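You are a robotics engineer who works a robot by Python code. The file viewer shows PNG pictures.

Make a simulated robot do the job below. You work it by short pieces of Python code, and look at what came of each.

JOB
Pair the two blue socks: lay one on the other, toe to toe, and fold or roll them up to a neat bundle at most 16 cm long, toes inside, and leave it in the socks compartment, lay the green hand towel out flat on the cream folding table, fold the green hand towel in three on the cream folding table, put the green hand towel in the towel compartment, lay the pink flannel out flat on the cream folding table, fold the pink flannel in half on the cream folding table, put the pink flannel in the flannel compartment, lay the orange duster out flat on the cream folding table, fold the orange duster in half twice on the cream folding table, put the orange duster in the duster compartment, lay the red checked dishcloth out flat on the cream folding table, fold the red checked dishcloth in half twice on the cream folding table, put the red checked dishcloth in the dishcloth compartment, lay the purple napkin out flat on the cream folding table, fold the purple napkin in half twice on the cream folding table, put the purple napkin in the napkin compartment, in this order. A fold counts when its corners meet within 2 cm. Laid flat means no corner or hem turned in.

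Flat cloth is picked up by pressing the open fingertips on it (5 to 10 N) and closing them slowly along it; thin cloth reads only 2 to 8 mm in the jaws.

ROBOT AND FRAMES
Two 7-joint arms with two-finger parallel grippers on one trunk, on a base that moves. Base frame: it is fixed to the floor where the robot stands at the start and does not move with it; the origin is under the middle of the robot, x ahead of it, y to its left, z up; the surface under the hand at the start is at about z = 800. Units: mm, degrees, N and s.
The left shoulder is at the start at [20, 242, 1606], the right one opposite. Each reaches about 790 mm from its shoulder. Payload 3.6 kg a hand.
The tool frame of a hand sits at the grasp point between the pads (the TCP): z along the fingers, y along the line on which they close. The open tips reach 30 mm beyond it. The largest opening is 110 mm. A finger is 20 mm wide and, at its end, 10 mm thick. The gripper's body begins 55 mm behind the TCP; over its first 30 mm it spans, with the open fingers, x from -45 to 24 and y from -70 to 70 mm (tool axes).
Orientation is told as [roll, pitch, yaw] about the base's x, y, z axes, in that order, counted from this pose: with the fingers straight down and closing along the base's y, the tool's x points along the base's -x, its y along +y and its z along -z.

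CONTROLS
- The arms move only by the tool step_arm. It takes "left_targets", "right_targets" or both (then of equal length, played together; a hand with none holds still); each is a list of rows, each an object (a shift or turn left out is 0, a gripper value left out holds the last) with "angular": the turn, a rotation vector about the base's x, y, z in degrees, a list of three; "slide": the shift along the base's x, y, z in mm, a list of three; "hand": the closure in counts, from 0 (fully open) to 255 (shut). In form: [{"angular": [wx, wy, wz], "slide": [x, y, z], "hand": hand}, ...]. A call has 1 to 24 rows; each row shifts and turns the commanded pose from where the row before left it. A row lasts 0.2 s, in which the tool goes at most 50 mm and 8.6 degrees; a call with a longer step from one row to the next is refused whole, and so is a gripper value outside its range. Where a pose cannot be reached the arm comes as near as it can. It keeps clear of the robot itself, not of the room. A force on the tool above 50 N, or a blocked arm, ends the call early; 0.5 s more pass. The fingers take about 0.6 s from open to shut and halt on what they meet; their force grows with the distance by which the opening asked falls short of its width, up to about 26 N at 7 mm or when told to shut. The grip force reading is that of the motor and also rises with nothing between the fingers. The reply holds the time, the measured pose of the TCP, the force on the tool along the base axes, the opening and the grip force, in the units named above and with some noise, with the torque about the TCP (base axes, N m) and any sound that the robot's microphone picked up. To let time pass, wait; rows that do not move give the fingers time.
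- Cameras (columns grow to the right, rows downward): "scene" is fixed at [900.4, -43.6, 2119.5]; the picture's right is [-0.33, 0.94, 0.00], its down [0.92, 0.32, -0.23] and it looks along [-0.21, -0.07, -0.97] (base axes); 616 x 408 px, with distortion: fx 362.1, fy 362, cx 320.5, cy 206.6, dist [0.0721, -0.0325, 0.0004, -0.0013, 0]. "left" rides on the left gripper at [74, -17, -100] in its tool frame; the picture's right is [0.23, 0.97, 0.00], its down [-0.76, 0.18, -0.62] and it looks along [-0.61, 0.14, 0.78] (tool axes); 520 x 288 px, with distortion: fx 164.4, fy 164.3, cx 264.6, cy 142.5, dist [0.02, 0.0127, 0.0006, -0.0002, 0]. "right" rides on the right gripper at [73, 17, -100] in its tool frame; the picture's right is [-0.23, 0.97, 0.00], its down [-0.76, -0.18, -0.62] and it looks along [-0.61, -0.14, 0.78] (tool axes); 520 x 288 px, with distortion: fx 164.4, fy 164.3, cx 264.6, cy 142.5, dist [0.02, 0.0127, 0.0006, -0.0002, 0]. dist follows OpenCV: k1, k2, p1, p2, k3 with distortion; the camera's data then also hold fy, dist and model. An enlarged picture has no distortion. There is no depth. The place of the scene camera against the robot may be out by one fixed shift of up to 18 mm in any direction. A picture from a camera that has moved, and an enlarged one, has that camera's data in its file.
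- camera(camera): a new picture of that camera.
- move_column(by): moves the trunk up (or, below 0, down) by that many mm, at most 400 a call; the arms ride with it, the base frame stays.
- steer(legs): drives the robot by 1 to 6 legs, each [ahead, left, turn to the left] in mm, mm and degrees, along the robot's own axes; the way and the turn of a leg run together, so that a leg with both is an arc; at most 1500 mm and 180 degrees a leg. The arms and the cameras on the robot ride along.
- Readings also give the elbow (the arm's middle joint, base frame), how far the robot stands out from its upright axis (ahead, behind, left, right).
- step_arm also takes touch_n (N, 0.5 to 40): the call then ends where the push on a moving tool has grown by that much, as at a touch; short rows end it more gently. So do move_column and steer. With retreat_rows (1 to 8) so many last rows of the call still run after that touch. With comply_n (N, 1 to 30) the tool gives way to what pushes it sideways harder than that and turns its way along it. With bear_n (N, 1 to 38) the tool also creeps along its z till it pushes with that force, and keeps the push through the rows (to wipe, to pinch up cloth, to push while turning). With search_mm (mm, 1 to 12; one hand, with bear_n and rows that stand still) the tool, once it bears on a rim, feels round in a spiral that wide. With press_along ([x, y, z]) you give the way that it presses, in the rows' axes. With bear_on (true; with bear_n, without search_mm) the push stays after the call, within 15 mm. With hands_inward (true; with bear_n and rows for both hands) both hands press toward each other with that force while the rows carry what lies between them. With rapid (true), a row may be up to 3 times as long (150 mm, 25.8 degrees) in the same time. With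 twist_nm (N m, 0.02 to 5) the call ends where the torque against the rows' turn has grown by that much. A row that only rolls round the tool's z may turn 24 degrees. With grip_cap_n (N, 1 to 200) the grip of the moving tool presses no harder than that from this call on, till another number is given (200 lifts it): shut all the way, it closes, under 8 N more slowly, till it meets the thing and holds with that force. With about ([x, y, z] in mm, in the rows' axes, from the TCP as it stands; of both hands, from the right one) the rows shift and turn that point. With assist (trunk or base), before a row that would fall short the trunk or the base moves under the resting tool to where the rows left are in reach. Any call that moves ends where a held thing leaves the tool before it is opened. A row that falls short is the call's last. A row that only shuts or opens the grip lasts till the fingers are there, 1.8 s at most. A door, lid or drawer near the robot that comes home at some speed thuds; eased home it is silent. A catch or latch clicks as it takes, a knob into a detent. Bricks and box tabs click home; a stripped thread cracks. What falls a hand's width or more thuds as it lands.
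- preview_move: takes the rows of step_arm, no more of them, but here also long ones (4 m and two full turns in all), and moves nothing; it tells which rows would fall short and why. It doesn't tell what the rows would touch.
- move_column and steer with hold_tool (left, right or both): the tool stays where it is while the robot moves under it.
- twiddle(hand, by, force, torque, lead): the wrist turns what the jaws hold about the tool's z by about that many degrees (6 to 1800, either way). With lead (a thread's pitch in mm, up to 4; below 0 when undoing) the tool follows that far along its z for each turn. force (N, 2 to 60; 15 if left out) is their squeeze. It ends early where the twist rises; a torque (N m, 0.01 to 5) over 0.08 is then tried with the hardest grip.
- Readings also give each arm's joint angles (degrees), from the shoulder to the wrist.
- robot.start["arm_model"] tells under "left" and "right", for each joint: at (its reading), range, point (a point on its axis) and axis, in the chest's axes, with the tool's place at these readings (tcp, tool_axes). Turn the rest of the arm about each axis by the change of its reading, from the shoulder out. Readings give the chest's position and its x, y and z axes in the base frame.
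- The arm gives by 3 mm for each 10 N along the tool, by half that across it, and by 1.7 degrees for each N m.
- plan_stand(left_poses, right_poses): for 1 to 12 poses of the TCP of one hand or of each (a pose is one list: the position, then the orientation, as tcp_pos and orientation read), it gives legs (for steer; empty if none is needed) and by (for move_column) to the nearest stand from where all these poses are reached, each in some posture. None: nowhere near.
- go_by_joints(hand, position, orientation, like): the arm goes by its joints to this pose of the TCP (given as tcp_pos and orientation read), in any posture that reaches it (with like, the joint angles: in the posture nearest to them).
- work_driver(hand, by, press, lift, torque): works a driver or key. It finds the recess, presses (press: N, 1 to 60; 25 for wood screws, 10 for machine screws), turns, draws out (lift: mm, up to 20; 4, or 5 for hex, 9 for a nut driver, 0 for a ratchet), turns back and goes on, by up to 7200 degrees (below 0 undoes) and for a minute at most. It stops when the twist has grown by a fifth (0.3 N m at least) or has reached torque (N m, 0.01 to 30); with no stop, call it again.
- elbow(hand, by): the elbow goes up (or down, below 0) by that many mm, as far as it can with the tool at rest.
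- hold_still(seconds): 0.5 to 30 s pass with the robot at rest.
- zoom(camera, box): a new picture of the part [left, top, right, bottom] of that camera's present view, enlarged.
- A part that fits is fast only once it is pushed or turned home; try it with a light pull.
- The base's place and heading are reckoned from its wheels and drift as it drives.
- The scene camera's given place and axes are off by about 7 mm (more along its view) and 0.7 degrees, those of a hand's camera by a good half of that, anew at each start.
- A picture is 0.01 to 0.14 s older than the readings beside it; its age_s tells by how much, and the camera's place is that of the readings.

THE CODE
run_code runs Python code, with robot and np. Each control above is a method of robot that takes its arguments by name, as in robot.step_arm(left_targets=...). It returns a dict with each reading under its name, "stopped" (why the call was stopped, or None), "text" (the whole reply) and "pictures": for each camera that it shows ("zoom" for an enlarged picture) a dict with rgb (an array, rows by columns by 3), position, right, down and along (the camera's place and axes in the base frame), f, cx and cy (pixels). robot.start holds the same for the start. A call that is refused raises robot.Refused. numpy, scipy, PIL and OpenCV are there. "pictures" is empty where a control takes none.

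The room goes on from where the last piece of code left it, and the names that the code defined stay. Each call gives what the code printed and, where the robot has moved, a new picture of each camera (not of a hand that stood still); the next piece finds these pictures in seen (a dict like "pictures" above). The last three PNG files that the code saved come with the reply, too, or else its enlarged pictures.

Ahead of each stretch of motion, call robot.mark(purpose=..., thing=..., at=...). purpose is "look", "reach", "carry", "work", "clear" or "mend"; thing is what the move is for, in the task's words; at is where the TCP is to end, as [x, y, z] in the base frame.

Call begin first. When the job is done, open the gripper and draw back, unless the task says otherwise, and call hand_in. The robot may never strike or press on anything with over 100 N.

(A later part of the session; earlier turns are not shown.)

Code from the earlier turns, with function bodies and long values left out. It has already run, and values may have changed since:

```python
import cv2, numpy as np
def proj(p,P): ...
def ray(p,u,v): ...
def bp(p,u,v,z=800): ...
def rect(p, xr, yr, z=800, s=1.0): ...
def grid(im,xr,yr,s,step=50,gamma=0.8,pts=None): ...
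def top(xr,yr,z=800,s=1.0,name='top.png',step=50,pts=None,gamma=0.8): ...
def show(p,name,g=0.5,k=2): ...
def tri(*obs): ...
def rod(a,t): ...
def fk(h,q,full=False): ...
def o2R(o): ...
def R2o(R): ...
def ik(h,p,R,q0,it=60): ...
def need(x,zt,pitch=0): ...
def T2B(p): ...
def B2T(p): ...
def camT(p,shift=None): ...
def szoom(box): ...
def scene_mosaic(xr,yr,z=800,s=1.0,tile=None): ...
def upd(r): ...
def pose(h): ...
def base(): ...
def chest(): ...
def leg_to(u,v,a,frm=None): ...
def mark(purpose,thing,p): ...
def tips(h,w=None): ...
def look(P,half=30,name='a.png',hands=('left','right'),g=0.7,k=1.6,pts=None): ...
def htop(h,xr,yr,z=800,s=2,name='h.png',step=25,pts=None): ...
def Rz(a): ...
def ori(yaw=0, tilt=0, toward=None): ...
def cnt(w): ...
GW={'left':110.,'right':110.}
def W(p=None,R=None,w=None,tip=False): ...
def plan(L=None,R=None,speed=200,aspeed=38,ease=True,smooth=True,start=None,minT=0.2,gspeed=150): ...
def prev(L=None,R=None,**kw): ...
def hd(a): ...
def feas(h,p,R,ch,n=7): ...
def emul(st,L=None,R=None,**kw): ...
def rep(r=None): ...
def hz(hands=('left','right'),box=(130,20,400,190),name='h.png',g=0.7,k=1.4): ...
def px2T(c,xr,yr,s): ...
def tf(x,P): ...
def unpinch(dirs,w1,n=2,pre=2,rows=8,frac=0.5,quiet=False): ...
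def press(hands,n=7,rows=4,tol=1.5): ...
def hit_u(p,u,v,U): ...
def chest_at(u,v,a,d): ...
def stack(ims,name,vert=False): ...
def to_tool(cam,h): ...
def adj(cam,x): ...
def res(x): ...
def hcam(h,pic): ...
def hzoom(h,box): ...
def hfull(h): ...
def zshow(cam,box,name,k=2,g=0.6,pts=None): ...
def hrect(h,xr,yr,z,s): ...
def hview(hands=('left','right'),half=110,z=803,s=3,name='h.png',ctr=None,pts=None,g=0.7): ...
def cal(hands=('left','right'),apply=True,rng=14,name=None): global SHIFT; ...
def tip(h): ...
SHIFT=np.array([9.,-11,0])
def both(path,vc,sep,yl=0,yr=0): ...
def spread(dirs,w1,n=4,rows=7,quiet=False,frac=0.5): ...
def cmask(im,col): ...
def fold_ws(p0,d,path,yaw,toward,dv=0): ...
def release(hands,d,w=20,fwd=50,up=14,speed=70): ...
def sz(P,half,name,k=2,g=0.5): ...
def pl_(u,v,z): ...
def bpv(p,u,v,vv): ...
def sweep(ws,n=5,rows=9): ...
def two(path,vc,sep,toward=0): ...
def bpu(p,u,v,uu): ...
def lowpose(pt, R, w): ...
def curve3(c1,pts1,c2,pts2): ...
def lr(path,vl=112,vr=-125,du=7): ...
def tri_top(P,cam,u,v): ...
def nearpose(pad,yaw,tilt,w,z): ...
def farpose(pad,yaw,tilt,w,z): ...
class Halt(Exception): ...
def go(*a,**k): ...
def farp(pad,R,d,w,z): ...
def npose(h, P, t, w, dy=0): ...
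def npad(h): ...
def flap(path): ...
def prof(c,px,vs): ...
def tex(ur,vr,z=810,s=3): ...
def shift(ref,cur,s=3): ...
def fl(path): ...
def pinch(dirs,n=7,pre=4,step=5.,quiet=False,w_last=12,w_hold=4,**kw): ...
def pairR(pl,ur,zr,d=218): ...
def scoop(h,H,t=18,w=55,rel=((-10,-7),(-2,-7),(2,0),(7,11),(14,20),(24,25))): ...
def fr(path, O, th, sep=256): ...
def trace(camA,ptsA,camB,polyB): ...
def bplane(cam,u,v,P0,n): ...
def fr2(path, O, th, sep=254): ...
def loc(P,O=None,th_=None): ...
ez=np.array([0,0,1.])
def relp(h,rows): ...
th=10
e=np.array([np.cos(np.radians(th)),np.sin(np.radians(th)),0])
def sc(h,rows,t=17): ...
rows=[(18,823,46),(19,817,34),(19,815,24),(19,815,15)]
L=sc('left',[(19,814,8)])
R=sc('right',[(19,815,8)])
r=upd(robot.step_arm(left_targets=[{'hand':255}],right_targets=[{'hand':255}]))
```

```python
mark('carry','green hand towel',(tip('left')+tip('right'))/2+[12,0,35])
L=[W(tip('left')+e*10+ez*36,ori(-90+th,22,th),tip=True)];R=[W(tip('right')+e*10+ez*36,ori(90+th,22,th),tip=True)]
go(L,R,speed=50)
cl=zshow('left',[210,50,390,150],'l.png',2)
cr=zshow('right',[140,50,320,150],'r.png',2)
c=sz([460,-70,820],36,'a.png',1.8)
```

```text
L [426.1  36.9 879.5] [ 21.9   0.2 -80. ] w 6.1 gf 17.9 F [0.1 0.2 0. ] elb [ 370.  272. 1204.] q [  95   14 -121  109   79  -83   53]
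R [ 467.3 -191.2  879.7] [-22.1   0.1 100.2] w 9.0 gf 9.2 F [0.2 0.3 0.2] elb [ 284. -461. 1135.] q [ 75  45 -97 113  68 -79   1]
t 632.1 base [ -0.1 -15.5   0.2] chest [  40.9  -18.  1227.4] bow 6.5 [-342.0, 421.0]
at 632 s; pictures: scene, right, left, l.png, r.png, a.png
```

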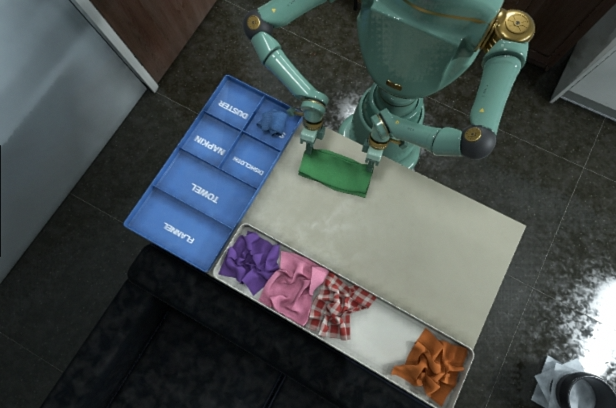

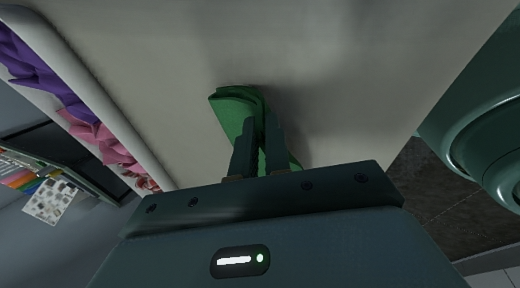

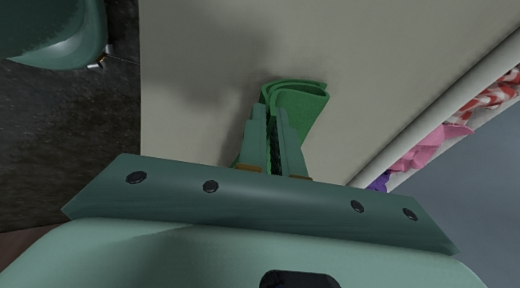

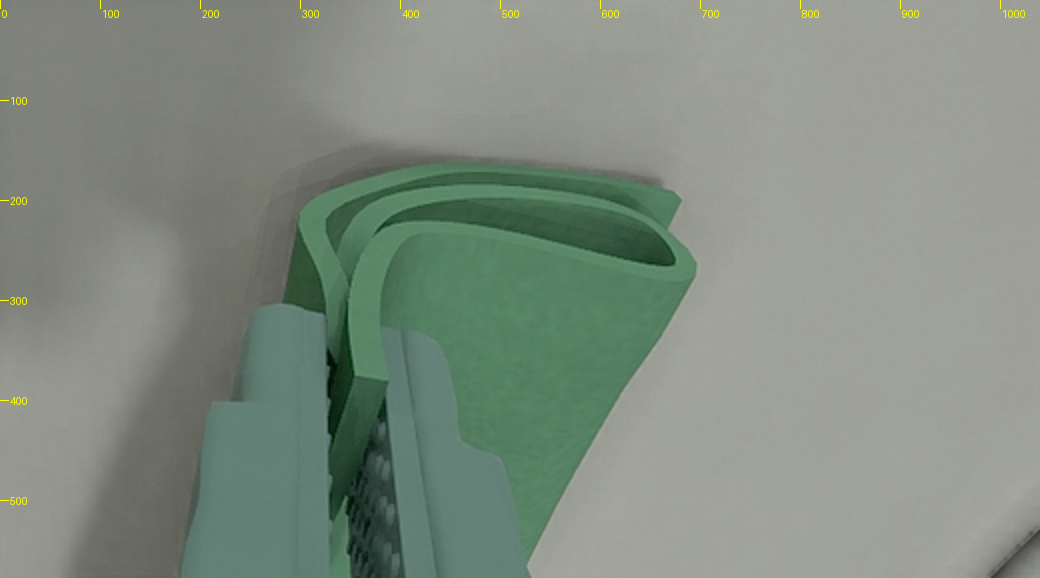

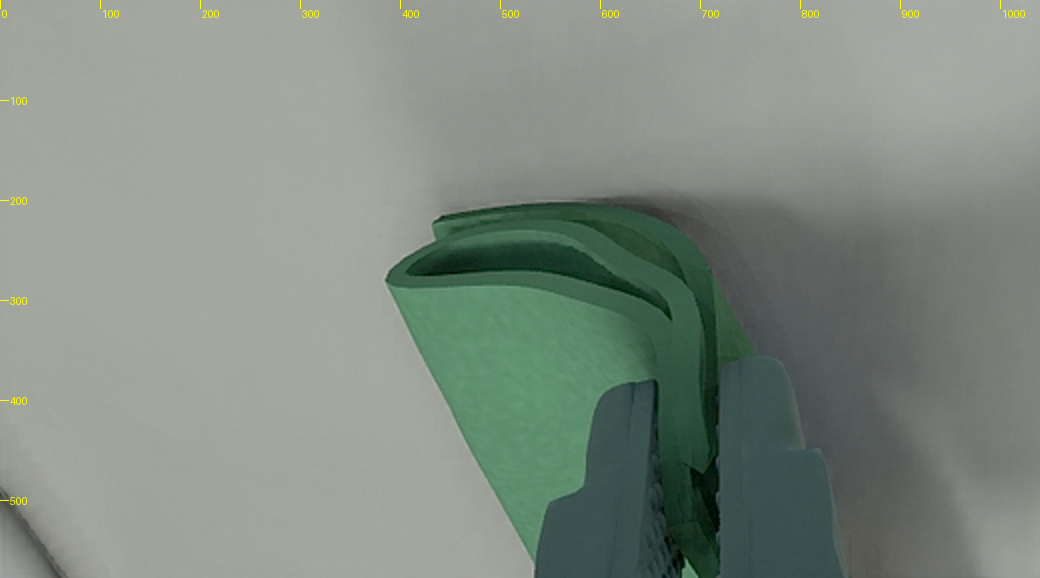

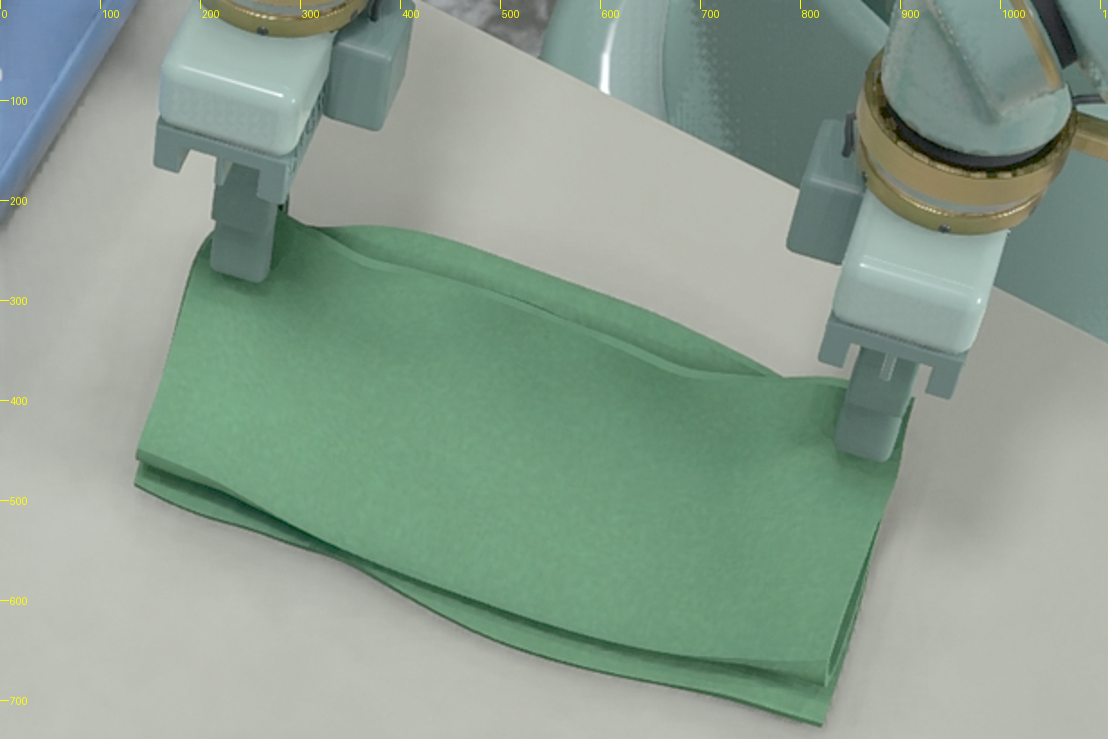

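```python
print(np.linalg.norm(tip('left')-tip('right')))
for d in (378,450,520,566):
    ch=chest_at(100,-460,0,d)
    print(d,[[feas(h,W([u,-462+s*116,z],ori(-90*s,t,0),tip=True)['p'] if False else np.array([u,-462+s*116,z])-ori(-90*s,t,0)[:,2]*30,ori(-90*s,t,0),ch) for h,s in (('left',1),)] for u,z,t in [(830,960,45),(825,925,45),(780,885,42),(728,830,35)]])
```

```text
231.85248036880986
378 [[(39, [75, 16, -72, 64, 51, -72, -16], [452.0, -161.0, 1122.0])], [(39, [74, 16, -76, 63, 49, -67, -14], [448.0, -162.0, 1112.0])], [(43, [70, 20, -79, 72, 48, -71, -7], [434.0, -140.0, 1093.0])], [(44, [63, 21, -78, 77, 50, -75, -5], [416.0, -131.0, 1065.0])]]
450 [[(42, [82, 19, -66, 76, 59, -87, -12], [475.0, -142.0, 1067.0])], [(43, [79, 20, -68, 77, 55, -83, -11], [469.0, -139.0, 1051.0])], [(46, [72, 23, -68, 86, 54, -89, -5], [452.0, -121.0, 1023.0])], [(48, [67, 25, -70, 92, 57, -92, 0], [435.0, -109.0, 1001.0])]]
520 [[(44, [91, 21, -63, 85, 69, -101, -6], [506.0, -130.0, 1023.0])], [(45, [87, 22, -64, 87, 64, -98, -5], [500.0, -125.0, 1002.0])], [(47, [82, 26, -65, 97, 66, -103, 2], [485.0, -107.0, 979.0])], [(40, [60, 18, -44, 104, 61, -121, -2], [440.0, -143.0, 881.0])]]
566 [[(45, [98, 22, -60, 88, 76, -110, -2], [526.0, -127.0, 998.0])], [(46, [94, 23, -61, 91, 72, -107, -1], [520.0, -121.0, 976.0])], [(42, [90, 27, -64, 102, 75, -112, 8], [508.0, -102.0, 955.0])], [(35, [76, 25, -56, 109, 78, -125, 13], [486.0, -107.0, 895.0])]]
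at 632 s; pictures: none, as the robot has not moved
```

```python
path=[(700,1000,40),(828,960,46),(824,925,46),(790,892,44),(755,860,40),(728,832,36)]
L,R=two(path,-462,230)
print(emul((90,-460,0,378),L,R))
print(emul((100,-460,0,378),L,R))
L,R=two([(600,1000,40)],-17,230)
print(prev(L,R))
print(leg_to(95,-460,0))
```

```text
ok
ok
(7, 'every row is in reach')
[94.37159454092635, -444.6469700999827, -0.1999999999999993]
at 632 s; pictures: scene
```

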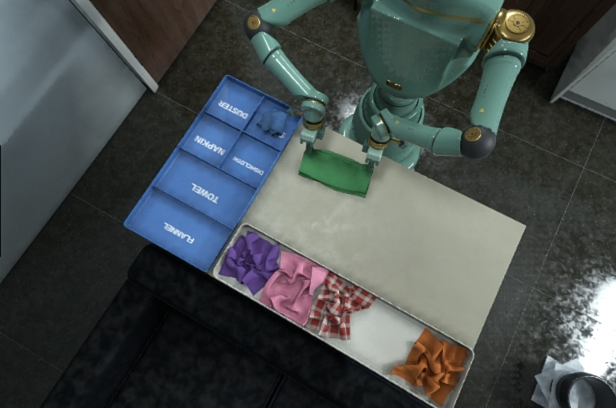

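```python
L,R=two(path,-462,231)
print(emul((90,-410,0,378),L,R))
Oc=(tip('left')+tip('right'))[:2]/2
L1,R1=fr2([(30,900,30,898,28),(62,945,62,940,34)],Oc,10,231)
L2,R2=fr2([(0,990,0,982,40)],(570,-68),3,231)
L3,R3=fr2([(0,1000,0,992,42)],(620,-66),0,231)
L=L1+L2+L3;R=R1+R2+R3
print(prev(L,R))
mark('carry','green hand towel',[620,-66,1000])
go(L,R,speed=[80,90,110,100])
cl=zshow('left',[160,20,420,180],'l.png',2)
cr=zshow('right',[110,20,370,180],'r.png',2)
```

```text
ok
(7, 'every row is in reach')
L [ 598.2   50.7 1022.1] [ 42.2   0.  -90.1] w 6.0 gf 18.3 F [-0.4 -1.   0.4] elb [ 364.  299. 1262.] q [ 106   19 -114   95   72  -74   23]
R [ 599.7 -181.9 1015. ] [-42.   -0.3  90. ] w 8.9 gf 8.7 F [ 0.2  0.  -0.1] elb [ 322. -430. 1179.] q [ 86  38 -89 101  65 -83   6]
t 635.4 base [ -0.1 -15.5   0.2] chest [  40.6  -18.7 1228.7] bow 6.5 [-342.0, 421.0]
at 637 s; pictures: scene, right, left, l.png, r.png
```

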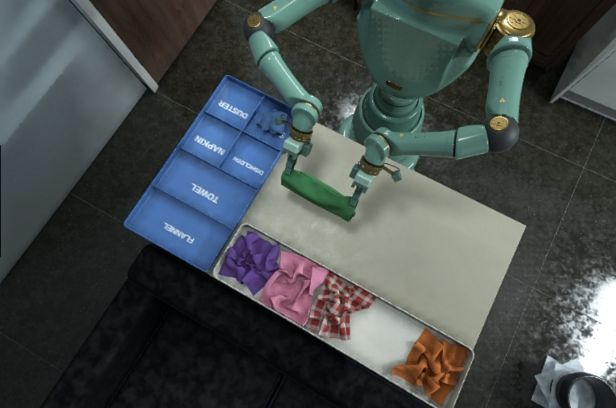

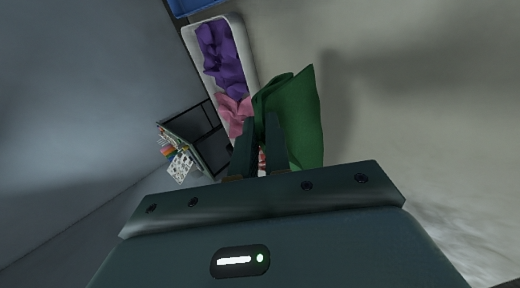

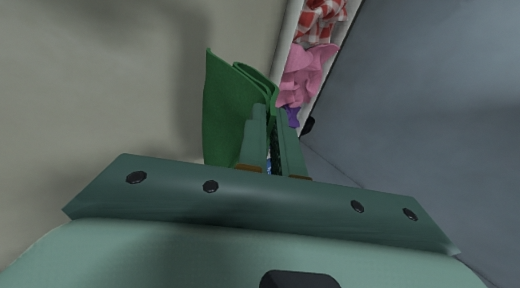

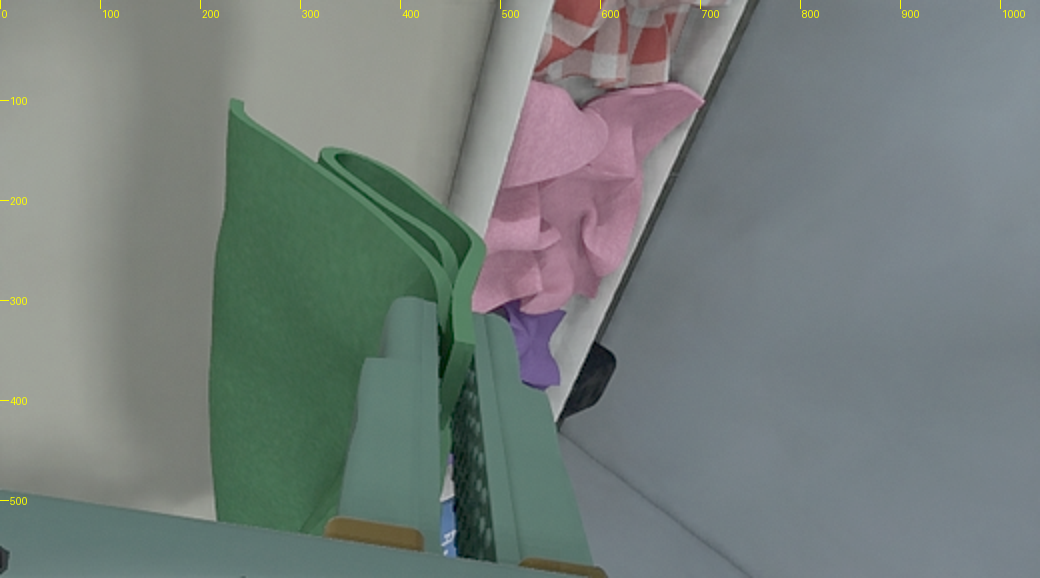

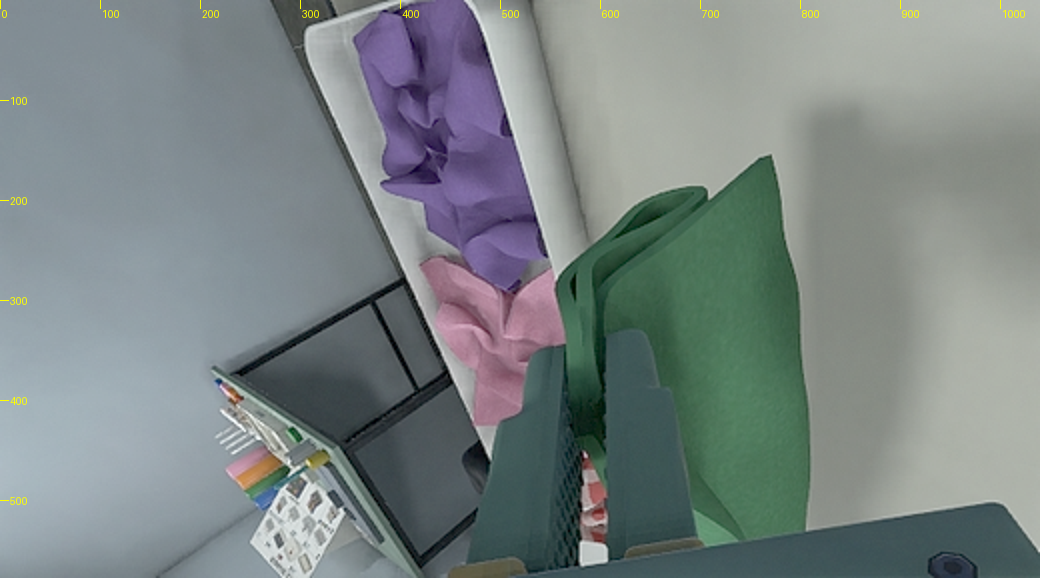

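```python
mark('carry','green hand towel',[710,-462,1000])
r=upd(robot.steer(legs=[leg_to(90,-411,0)]));rep(r)
c=top((650,1000),(-680,-240),835,2.2,'top.png')
cl=zshow('left',[100,0,420,200],'l.png',2)
cr=zshow('right',[110,0,430,200],'r.png',2)
```

```text
L [ 688.4 -343.7 1022.1] [ 42.2   0.  -90.1] w 6.0 gf 18.1 F [ 0.2 -0.9 -0.2] elb [ 450.  -93. 1266.] q [ 106   19 -114   95   72  -74   23]
R [ 690.3 -576.3 1014.6] [-42.   -0.4  89.9] w 8.9 gf 8.9 F [-0.1 -0.3 -0.3] elb [ 409. -819. 1179.] q [ 86  38 -89 101  65 -83   6]
t 639.5 base [  89.4 -411.1    0.1] chest [ 130.6 -411.2 1229.1] bow 6.5 [-342.0, 421.0]
at 641 s; pictures: scene, right, left, top.png, l.png, r.png
```

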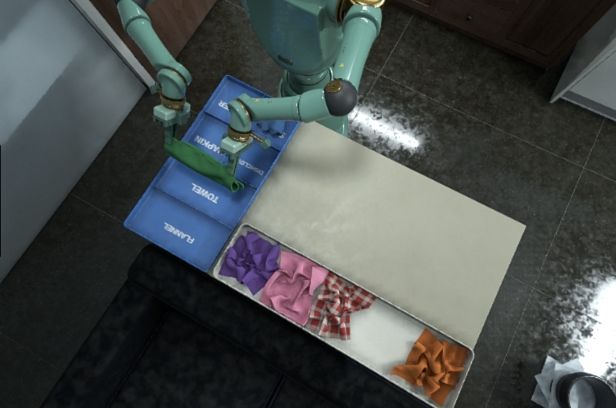

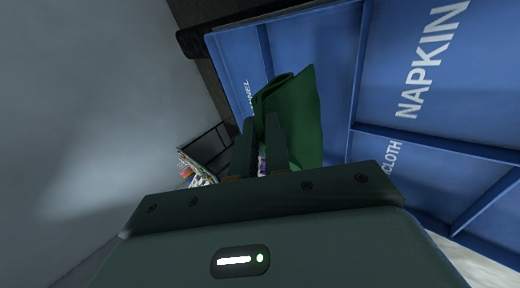

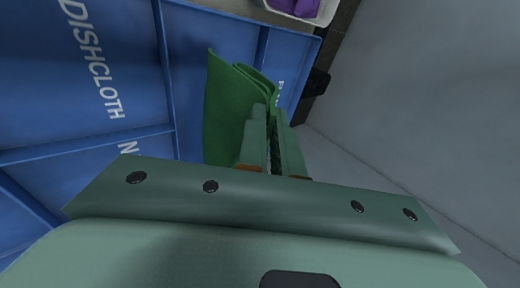

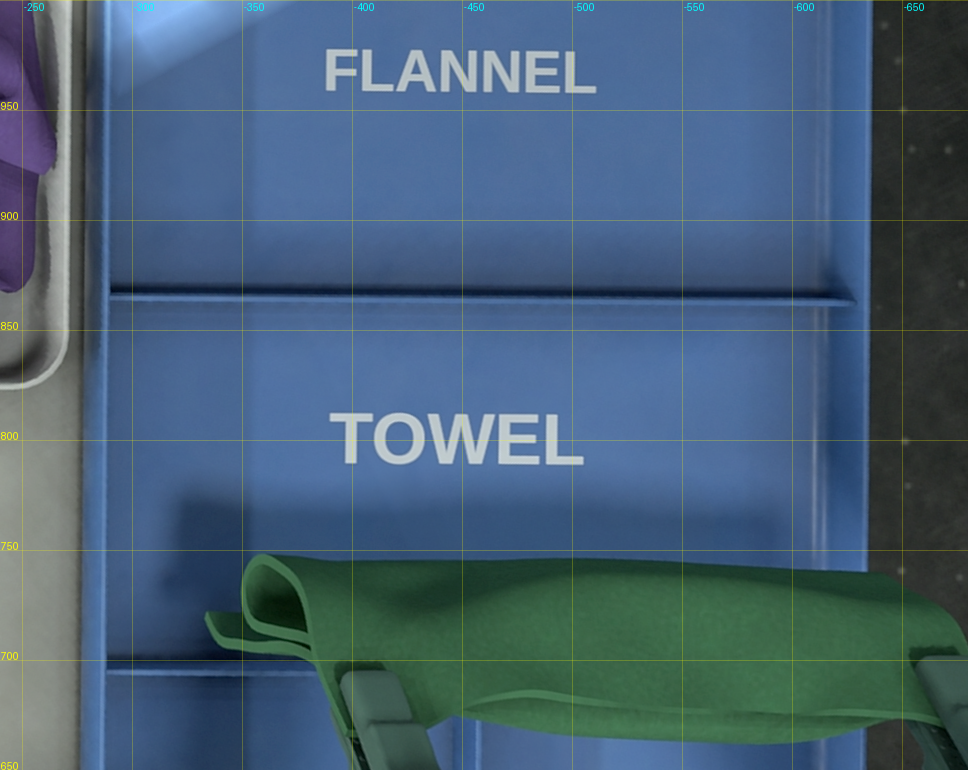

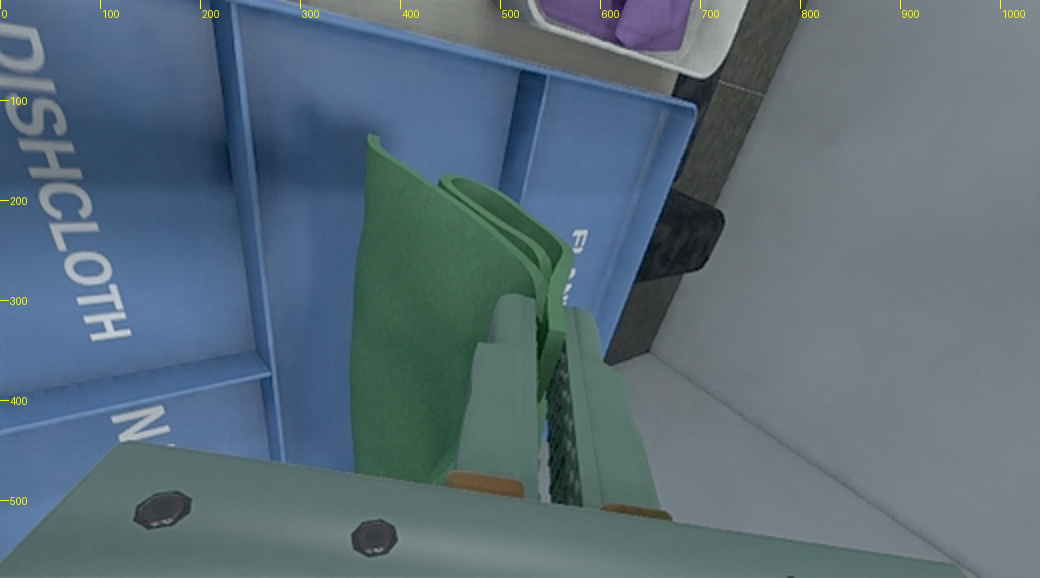

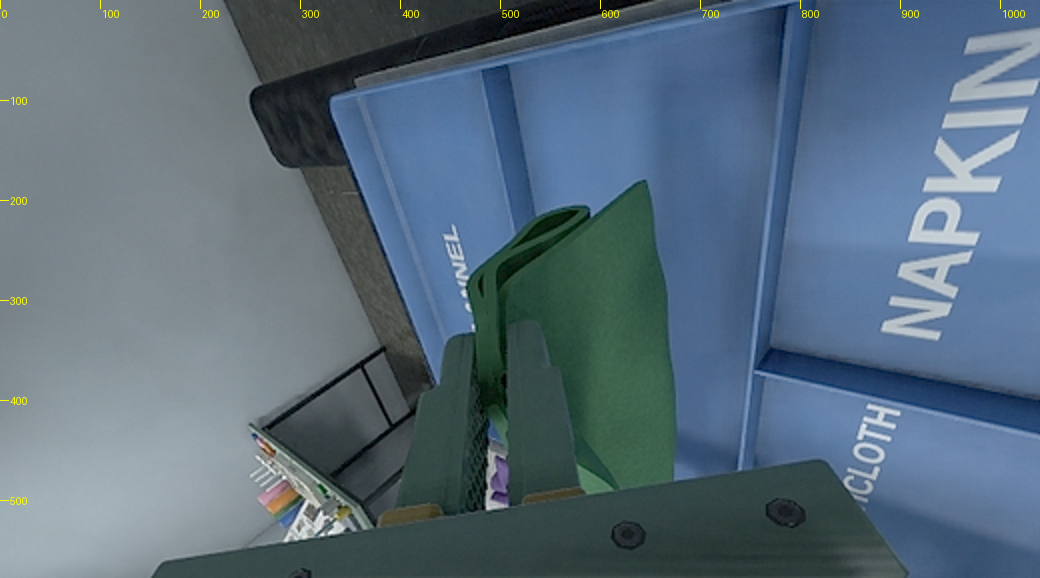

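```python
for n_,c_,uv in [('near wall/left',cl,(234,4)),('near wall/div',cl,(272,376)),('far wall/left',cl,(547,73)),('far wall',cl,(528,190)),('near/right',cr,(787,5)),('near/div',cr,(757,372)),('far/right',cr,(484,68)),('far',cr,(514,222))]:
    print(n_,bp(c_,uv[0],uv[1],835).round(1))
print('div tri',tri((cl,272,376),(cr,757,372)))
print('B left',tri_top((722,-334,835),cl,373,135),'loop',tri_top((733,-350,835),cl,440,178))
print(tip('left'),tip('right'))
```

```text
near wall/left [ 685.8 -290.8  835. ]
near wall/div [ 682.5 -460.1  835. ]
far wall/left [ 850.2 -291.3  835. ]
far wall [ 854.9 -357.1  835. ]
near/right [ 687.  -637.3  835. ]
near/div [ 684.1 -469.4  835. ]
far/right [ 848.2 -639.9  835. ]
far [ 851.5 -550.3  835. ]
div tri (array([ 685.1, -464.9,  829. ]), array([0.8, 0.8]))
B left (array([ 726.2, -324. ,  864.3]), 0.3) loop (array([ 741.1, -330.4,  894.6]), 0.8)
[ 708.6 -343.8  999.9] [ 710.4 -576.2  992.3]
at 641 s; pictures: none, as the robot has not moved
```

```python
old=SHIFT.copy()
cal(name='a.png')
c=top((650,1000),(-680,-240),835,2.2,'top.png')
print(old,SHIFT)
```

```text
left at [ 647. -321. 1068.] facing 0.36 score 0.096 offset [4.5 1.5] [ 9. 10. 11. 10.]
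right at [ 649. -554. 1061.] facing 0.52 score 0.093 offset [6.5 4.5] [16. 13.  0. 12.]
SHIFT [  3.7 -12.7   0. ]
[  9.6 -10.6   0. ] [  3.7 -12.7   0. ]
at 641 s; pictures: a.png, top.png
```

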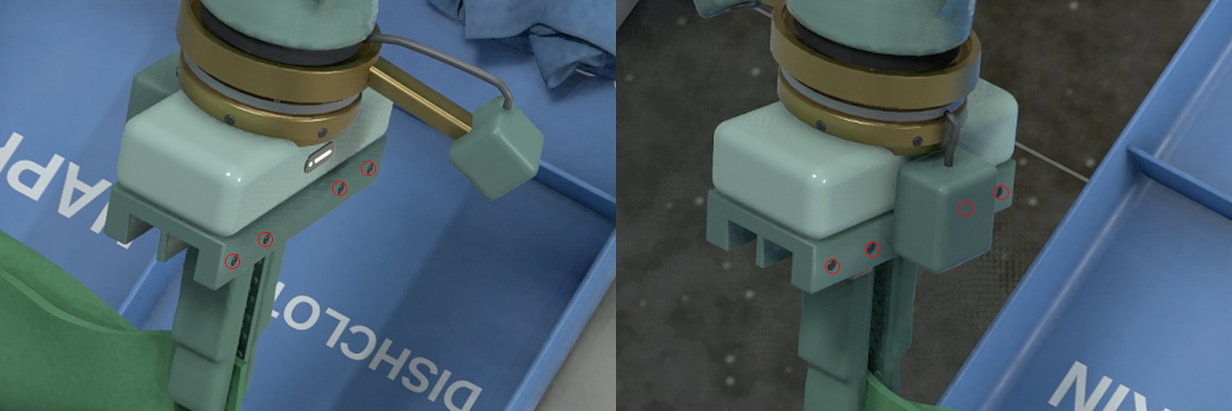

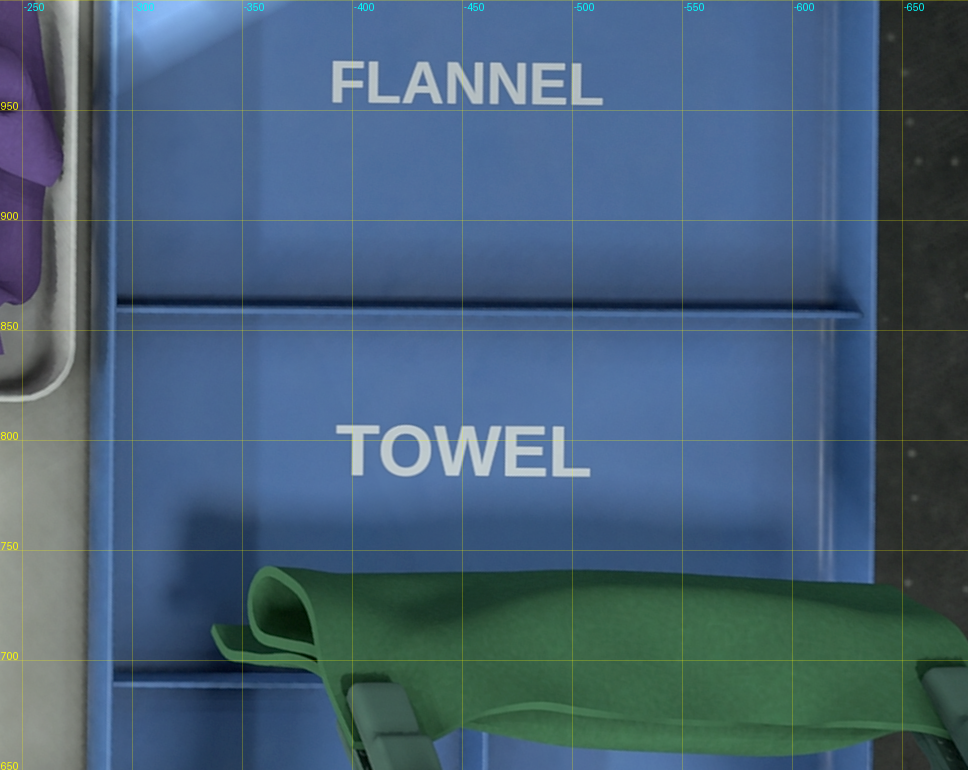

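```python
print('B left',tri_top((716,-337,835),cl,373,135),'loop',tri_top((728,-353,835),cl,440,178))
c=sz([720,-460,920],40,'a.png',1.8)
cl2=zshow('left',[195,35,295,135],'l.png',2)
cr2=zshow('right',[240,50,340,150],'r.png',2)
print(tri((cl,355,465),(cr,672,470)))
```

```text
B left (array([ 721.5, -322.8,  873.6]), 1.4) loop (array([ 736.9, -329.8,  900.9]), 0.6)
(array([ 691.9, -461.8,  919.3]), array([1.2, 1.2]))
at 641 s; pictures: a.png, l.png, r.png
```

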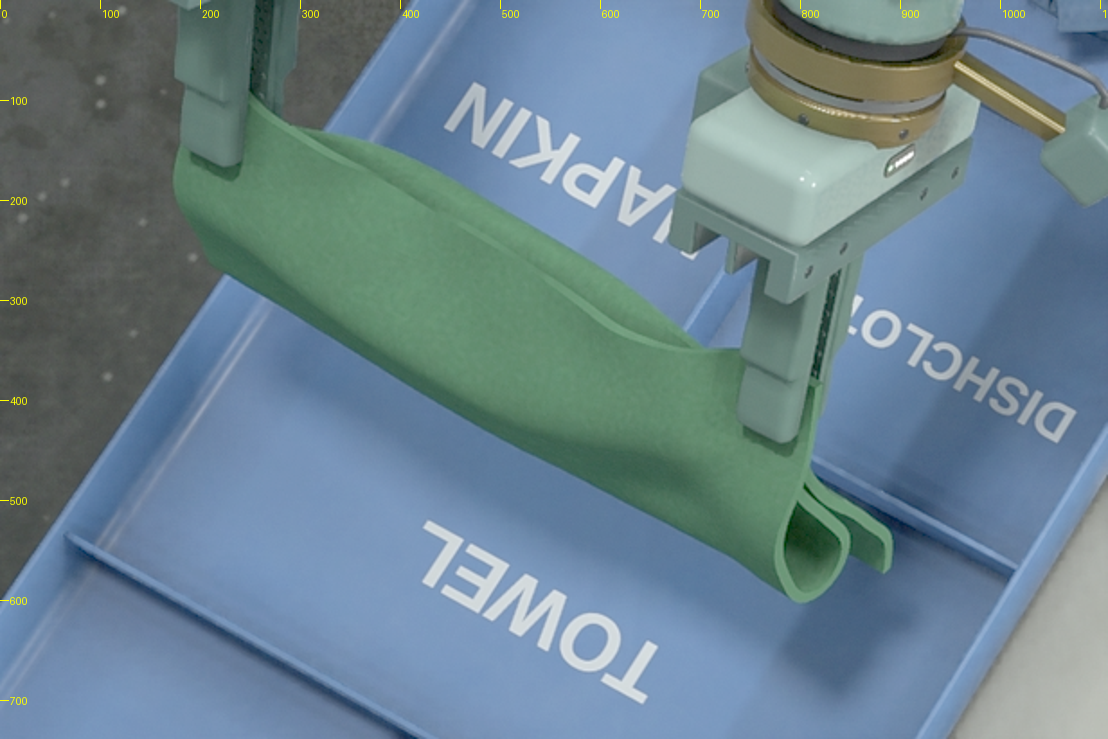

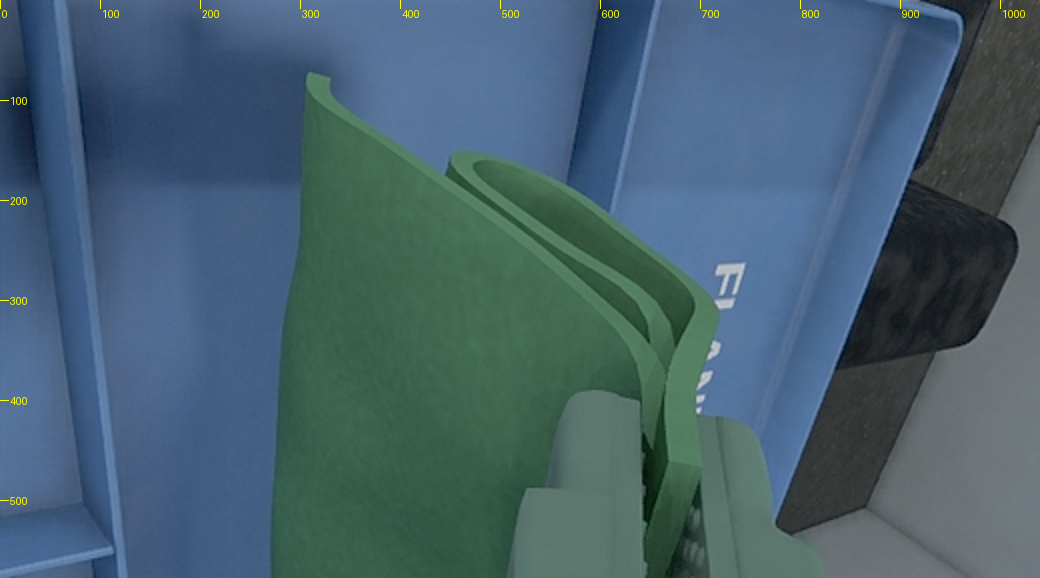

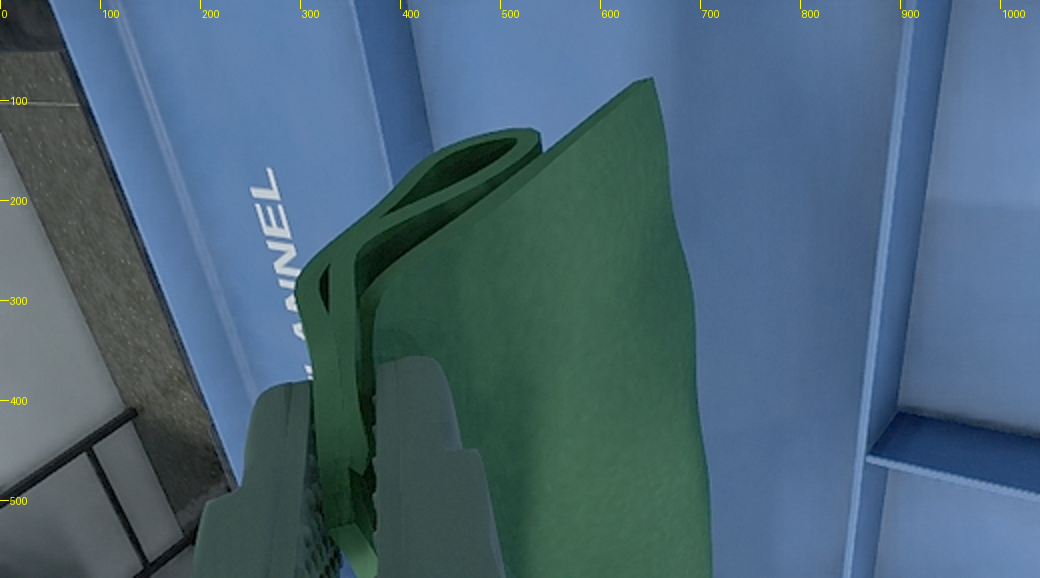

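```python
for vv in (-588,-592,-596): print(bplane(cr2,648,80,[0,vv,0],np.array([0,1.,0])).round(1))
print(bplane(cl2,318,75,[0,-323,0],np.array([0,1.,0])).round(1))
L,R=fr2([(790,985,790,976,45),(836,955,836,945,46),(832,939,834,929,46),(816,925,820,915,46)],(0,-466),0,231)
print(prev(L,R))
```

```text
[ 728.2 -588.   871.6]
[ 721.1 -592.   883.7]
[ 714.  -596.   895.8]
[ 724.3 -323.   868.2]
(6, 'every row is in reach')
at 641 s; pictures: scene
```

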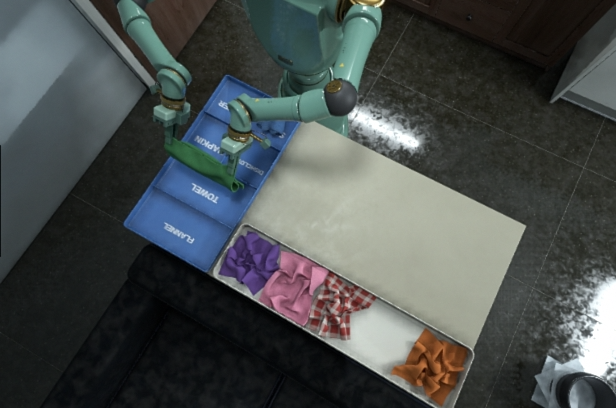

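```python
L,R=fr2([(790,985,790,973,45),(836,955,836,941,46),(833,937,833,923,46),(816,922,817,908,46),(798,905,800,892,46)],(0,-467),0,231)
mark('carry','green hand towel',[728,-467,830])
go(L,R,speed=[120,90,50,60,60])
c=sz([790,-460,860],40,'a.png',1.8)
cl=zshow('left',[180,30,380,150],'l.png',2)
cr=zshow('right',[150,30,350,150],'r.png',2)
```

```text
L [ 776.1 -351.1  925.3] [ 46.1   0.1 -89.9] w 6.0 gf 18.2 F [0.5 0.3 0.2] elb [ 459. -159. 1180.] q [  90    7 -115   60   59  -55    9]
R [ 778.1 -581.2  913.4] [-45.9   0.2  90.1] w 8.9 gf 8.5 F [-0.9  1.   0.3] elb [ 426. -760. 1124.] q [ 77  25 -90  69  48 -57  -8]
t 645.3 base [  89.2 -410.8    0.1] chest [ 130.1 -412.  1226.9] bow 6.5 [-342.0, 421.0]
at 646 s; pictures: scene, right, left, a.png, l.png, r.png
```

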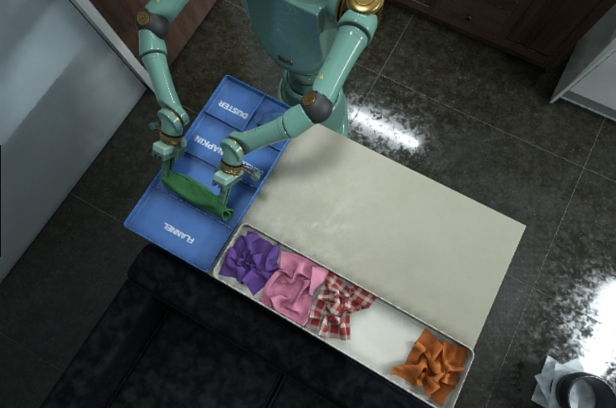

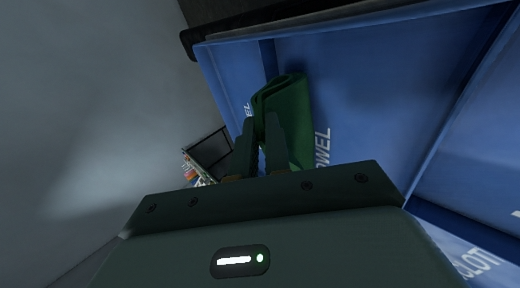

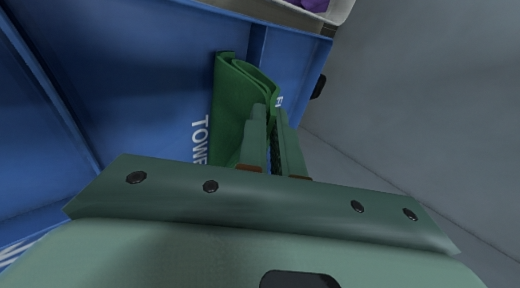

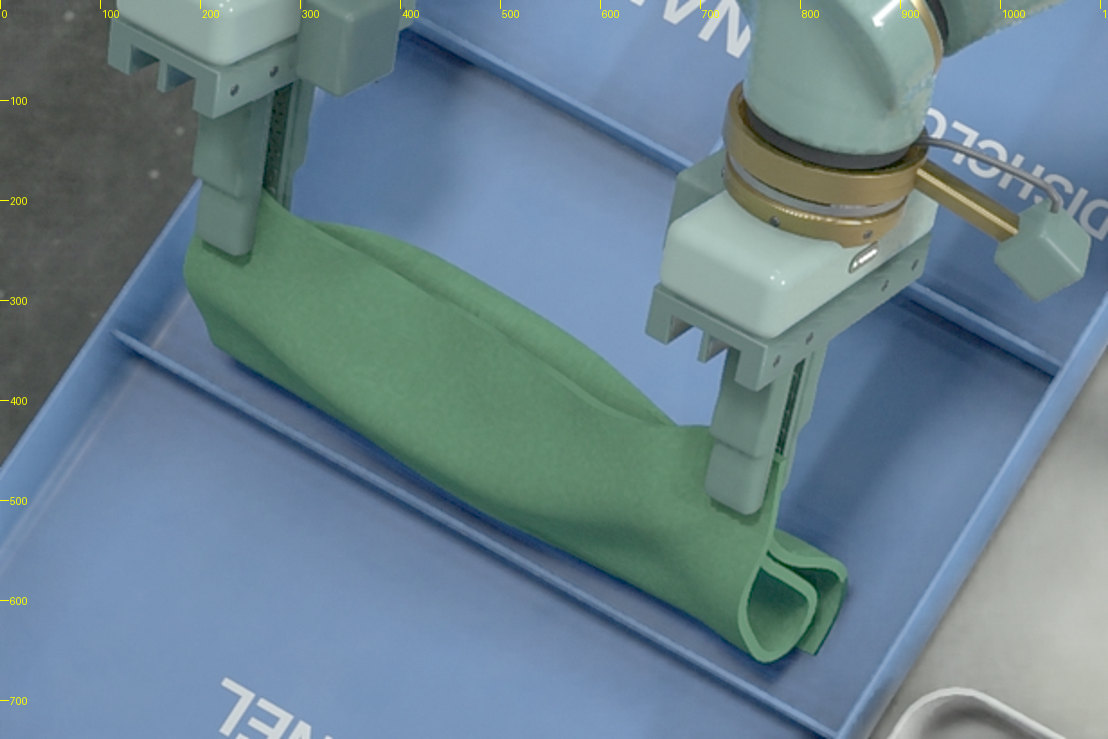

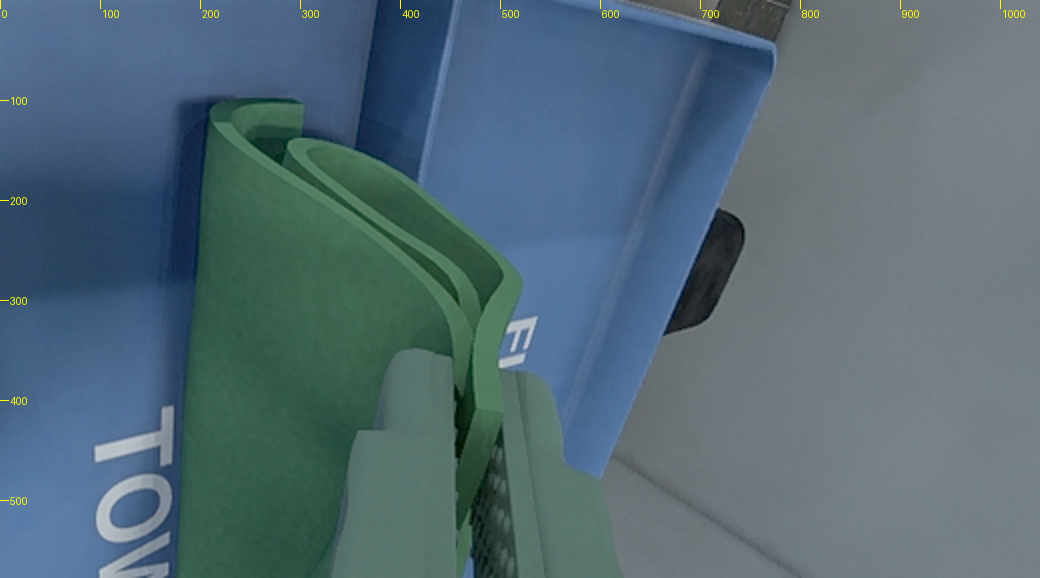

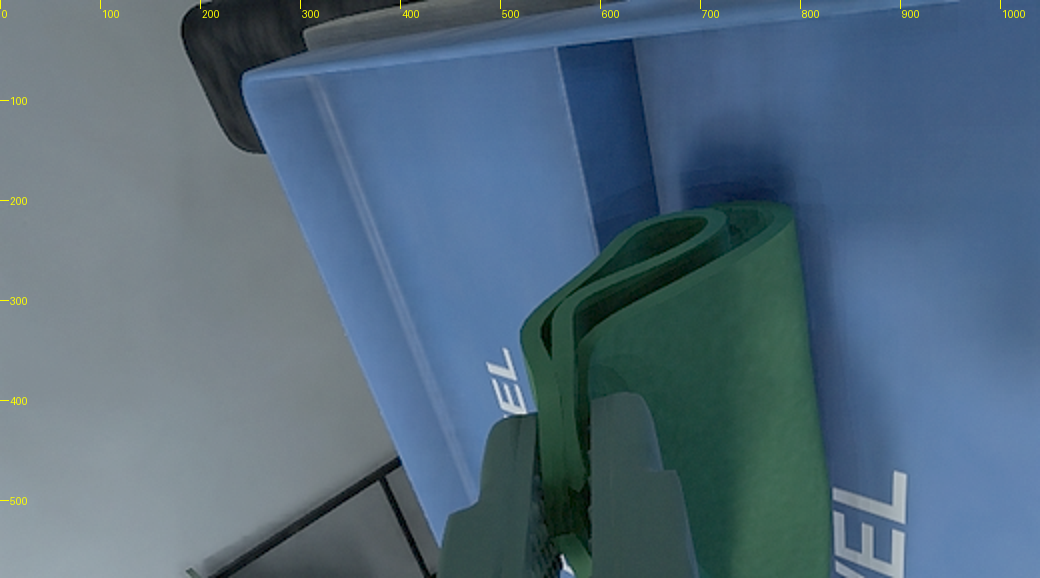

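```python
print(bp(cl,303,103,807).round(1),bp(cl,365,80,804).round(1))
L,R=fr2([(777,886,782,875,46),(752,861,760,853,45),(735,842,745,838,43),(725,832,737,830,42)],(0,-467),0,231)
go(L,R,speed=[60,60,50,35])
c=top((650,900),(-680,-260),815,2.4,'top.png')
cl=zshow('left',[190,50,390,170],'l.png',2)
cr=zshow('right',[140,50,340,170],'r.png',2)
```

```text
[ 835.  -326.6  807. ] [ 857.  -321.3  804. ]
L [ 704.3 -351.3  854.8] [ 41.9  -0.2 -90.3] w 6.0 gf 17.7 F [-0.4 -0.3  0.6] elb [ 454. -137. 1147.] q [  85   10 -118   73   52  -60   23]
R [ 716.8 -582.6  851.3] [-42.1   0.1  90. ] w 8.8 gf 8.5 F [ 0.7 -0.2 -0.2] elb [ 402. -781. 1092.] q [ 69  30 -91  79  42 -61   1]
t 648.3 base [  89.2 -410.8    0.1] chest [ 130.2 -412.  1226.4] bow 6.6 [-342.0, 421.0]
at 648 s; pictures: scene, right, left, top.png, l.png, r.png
```

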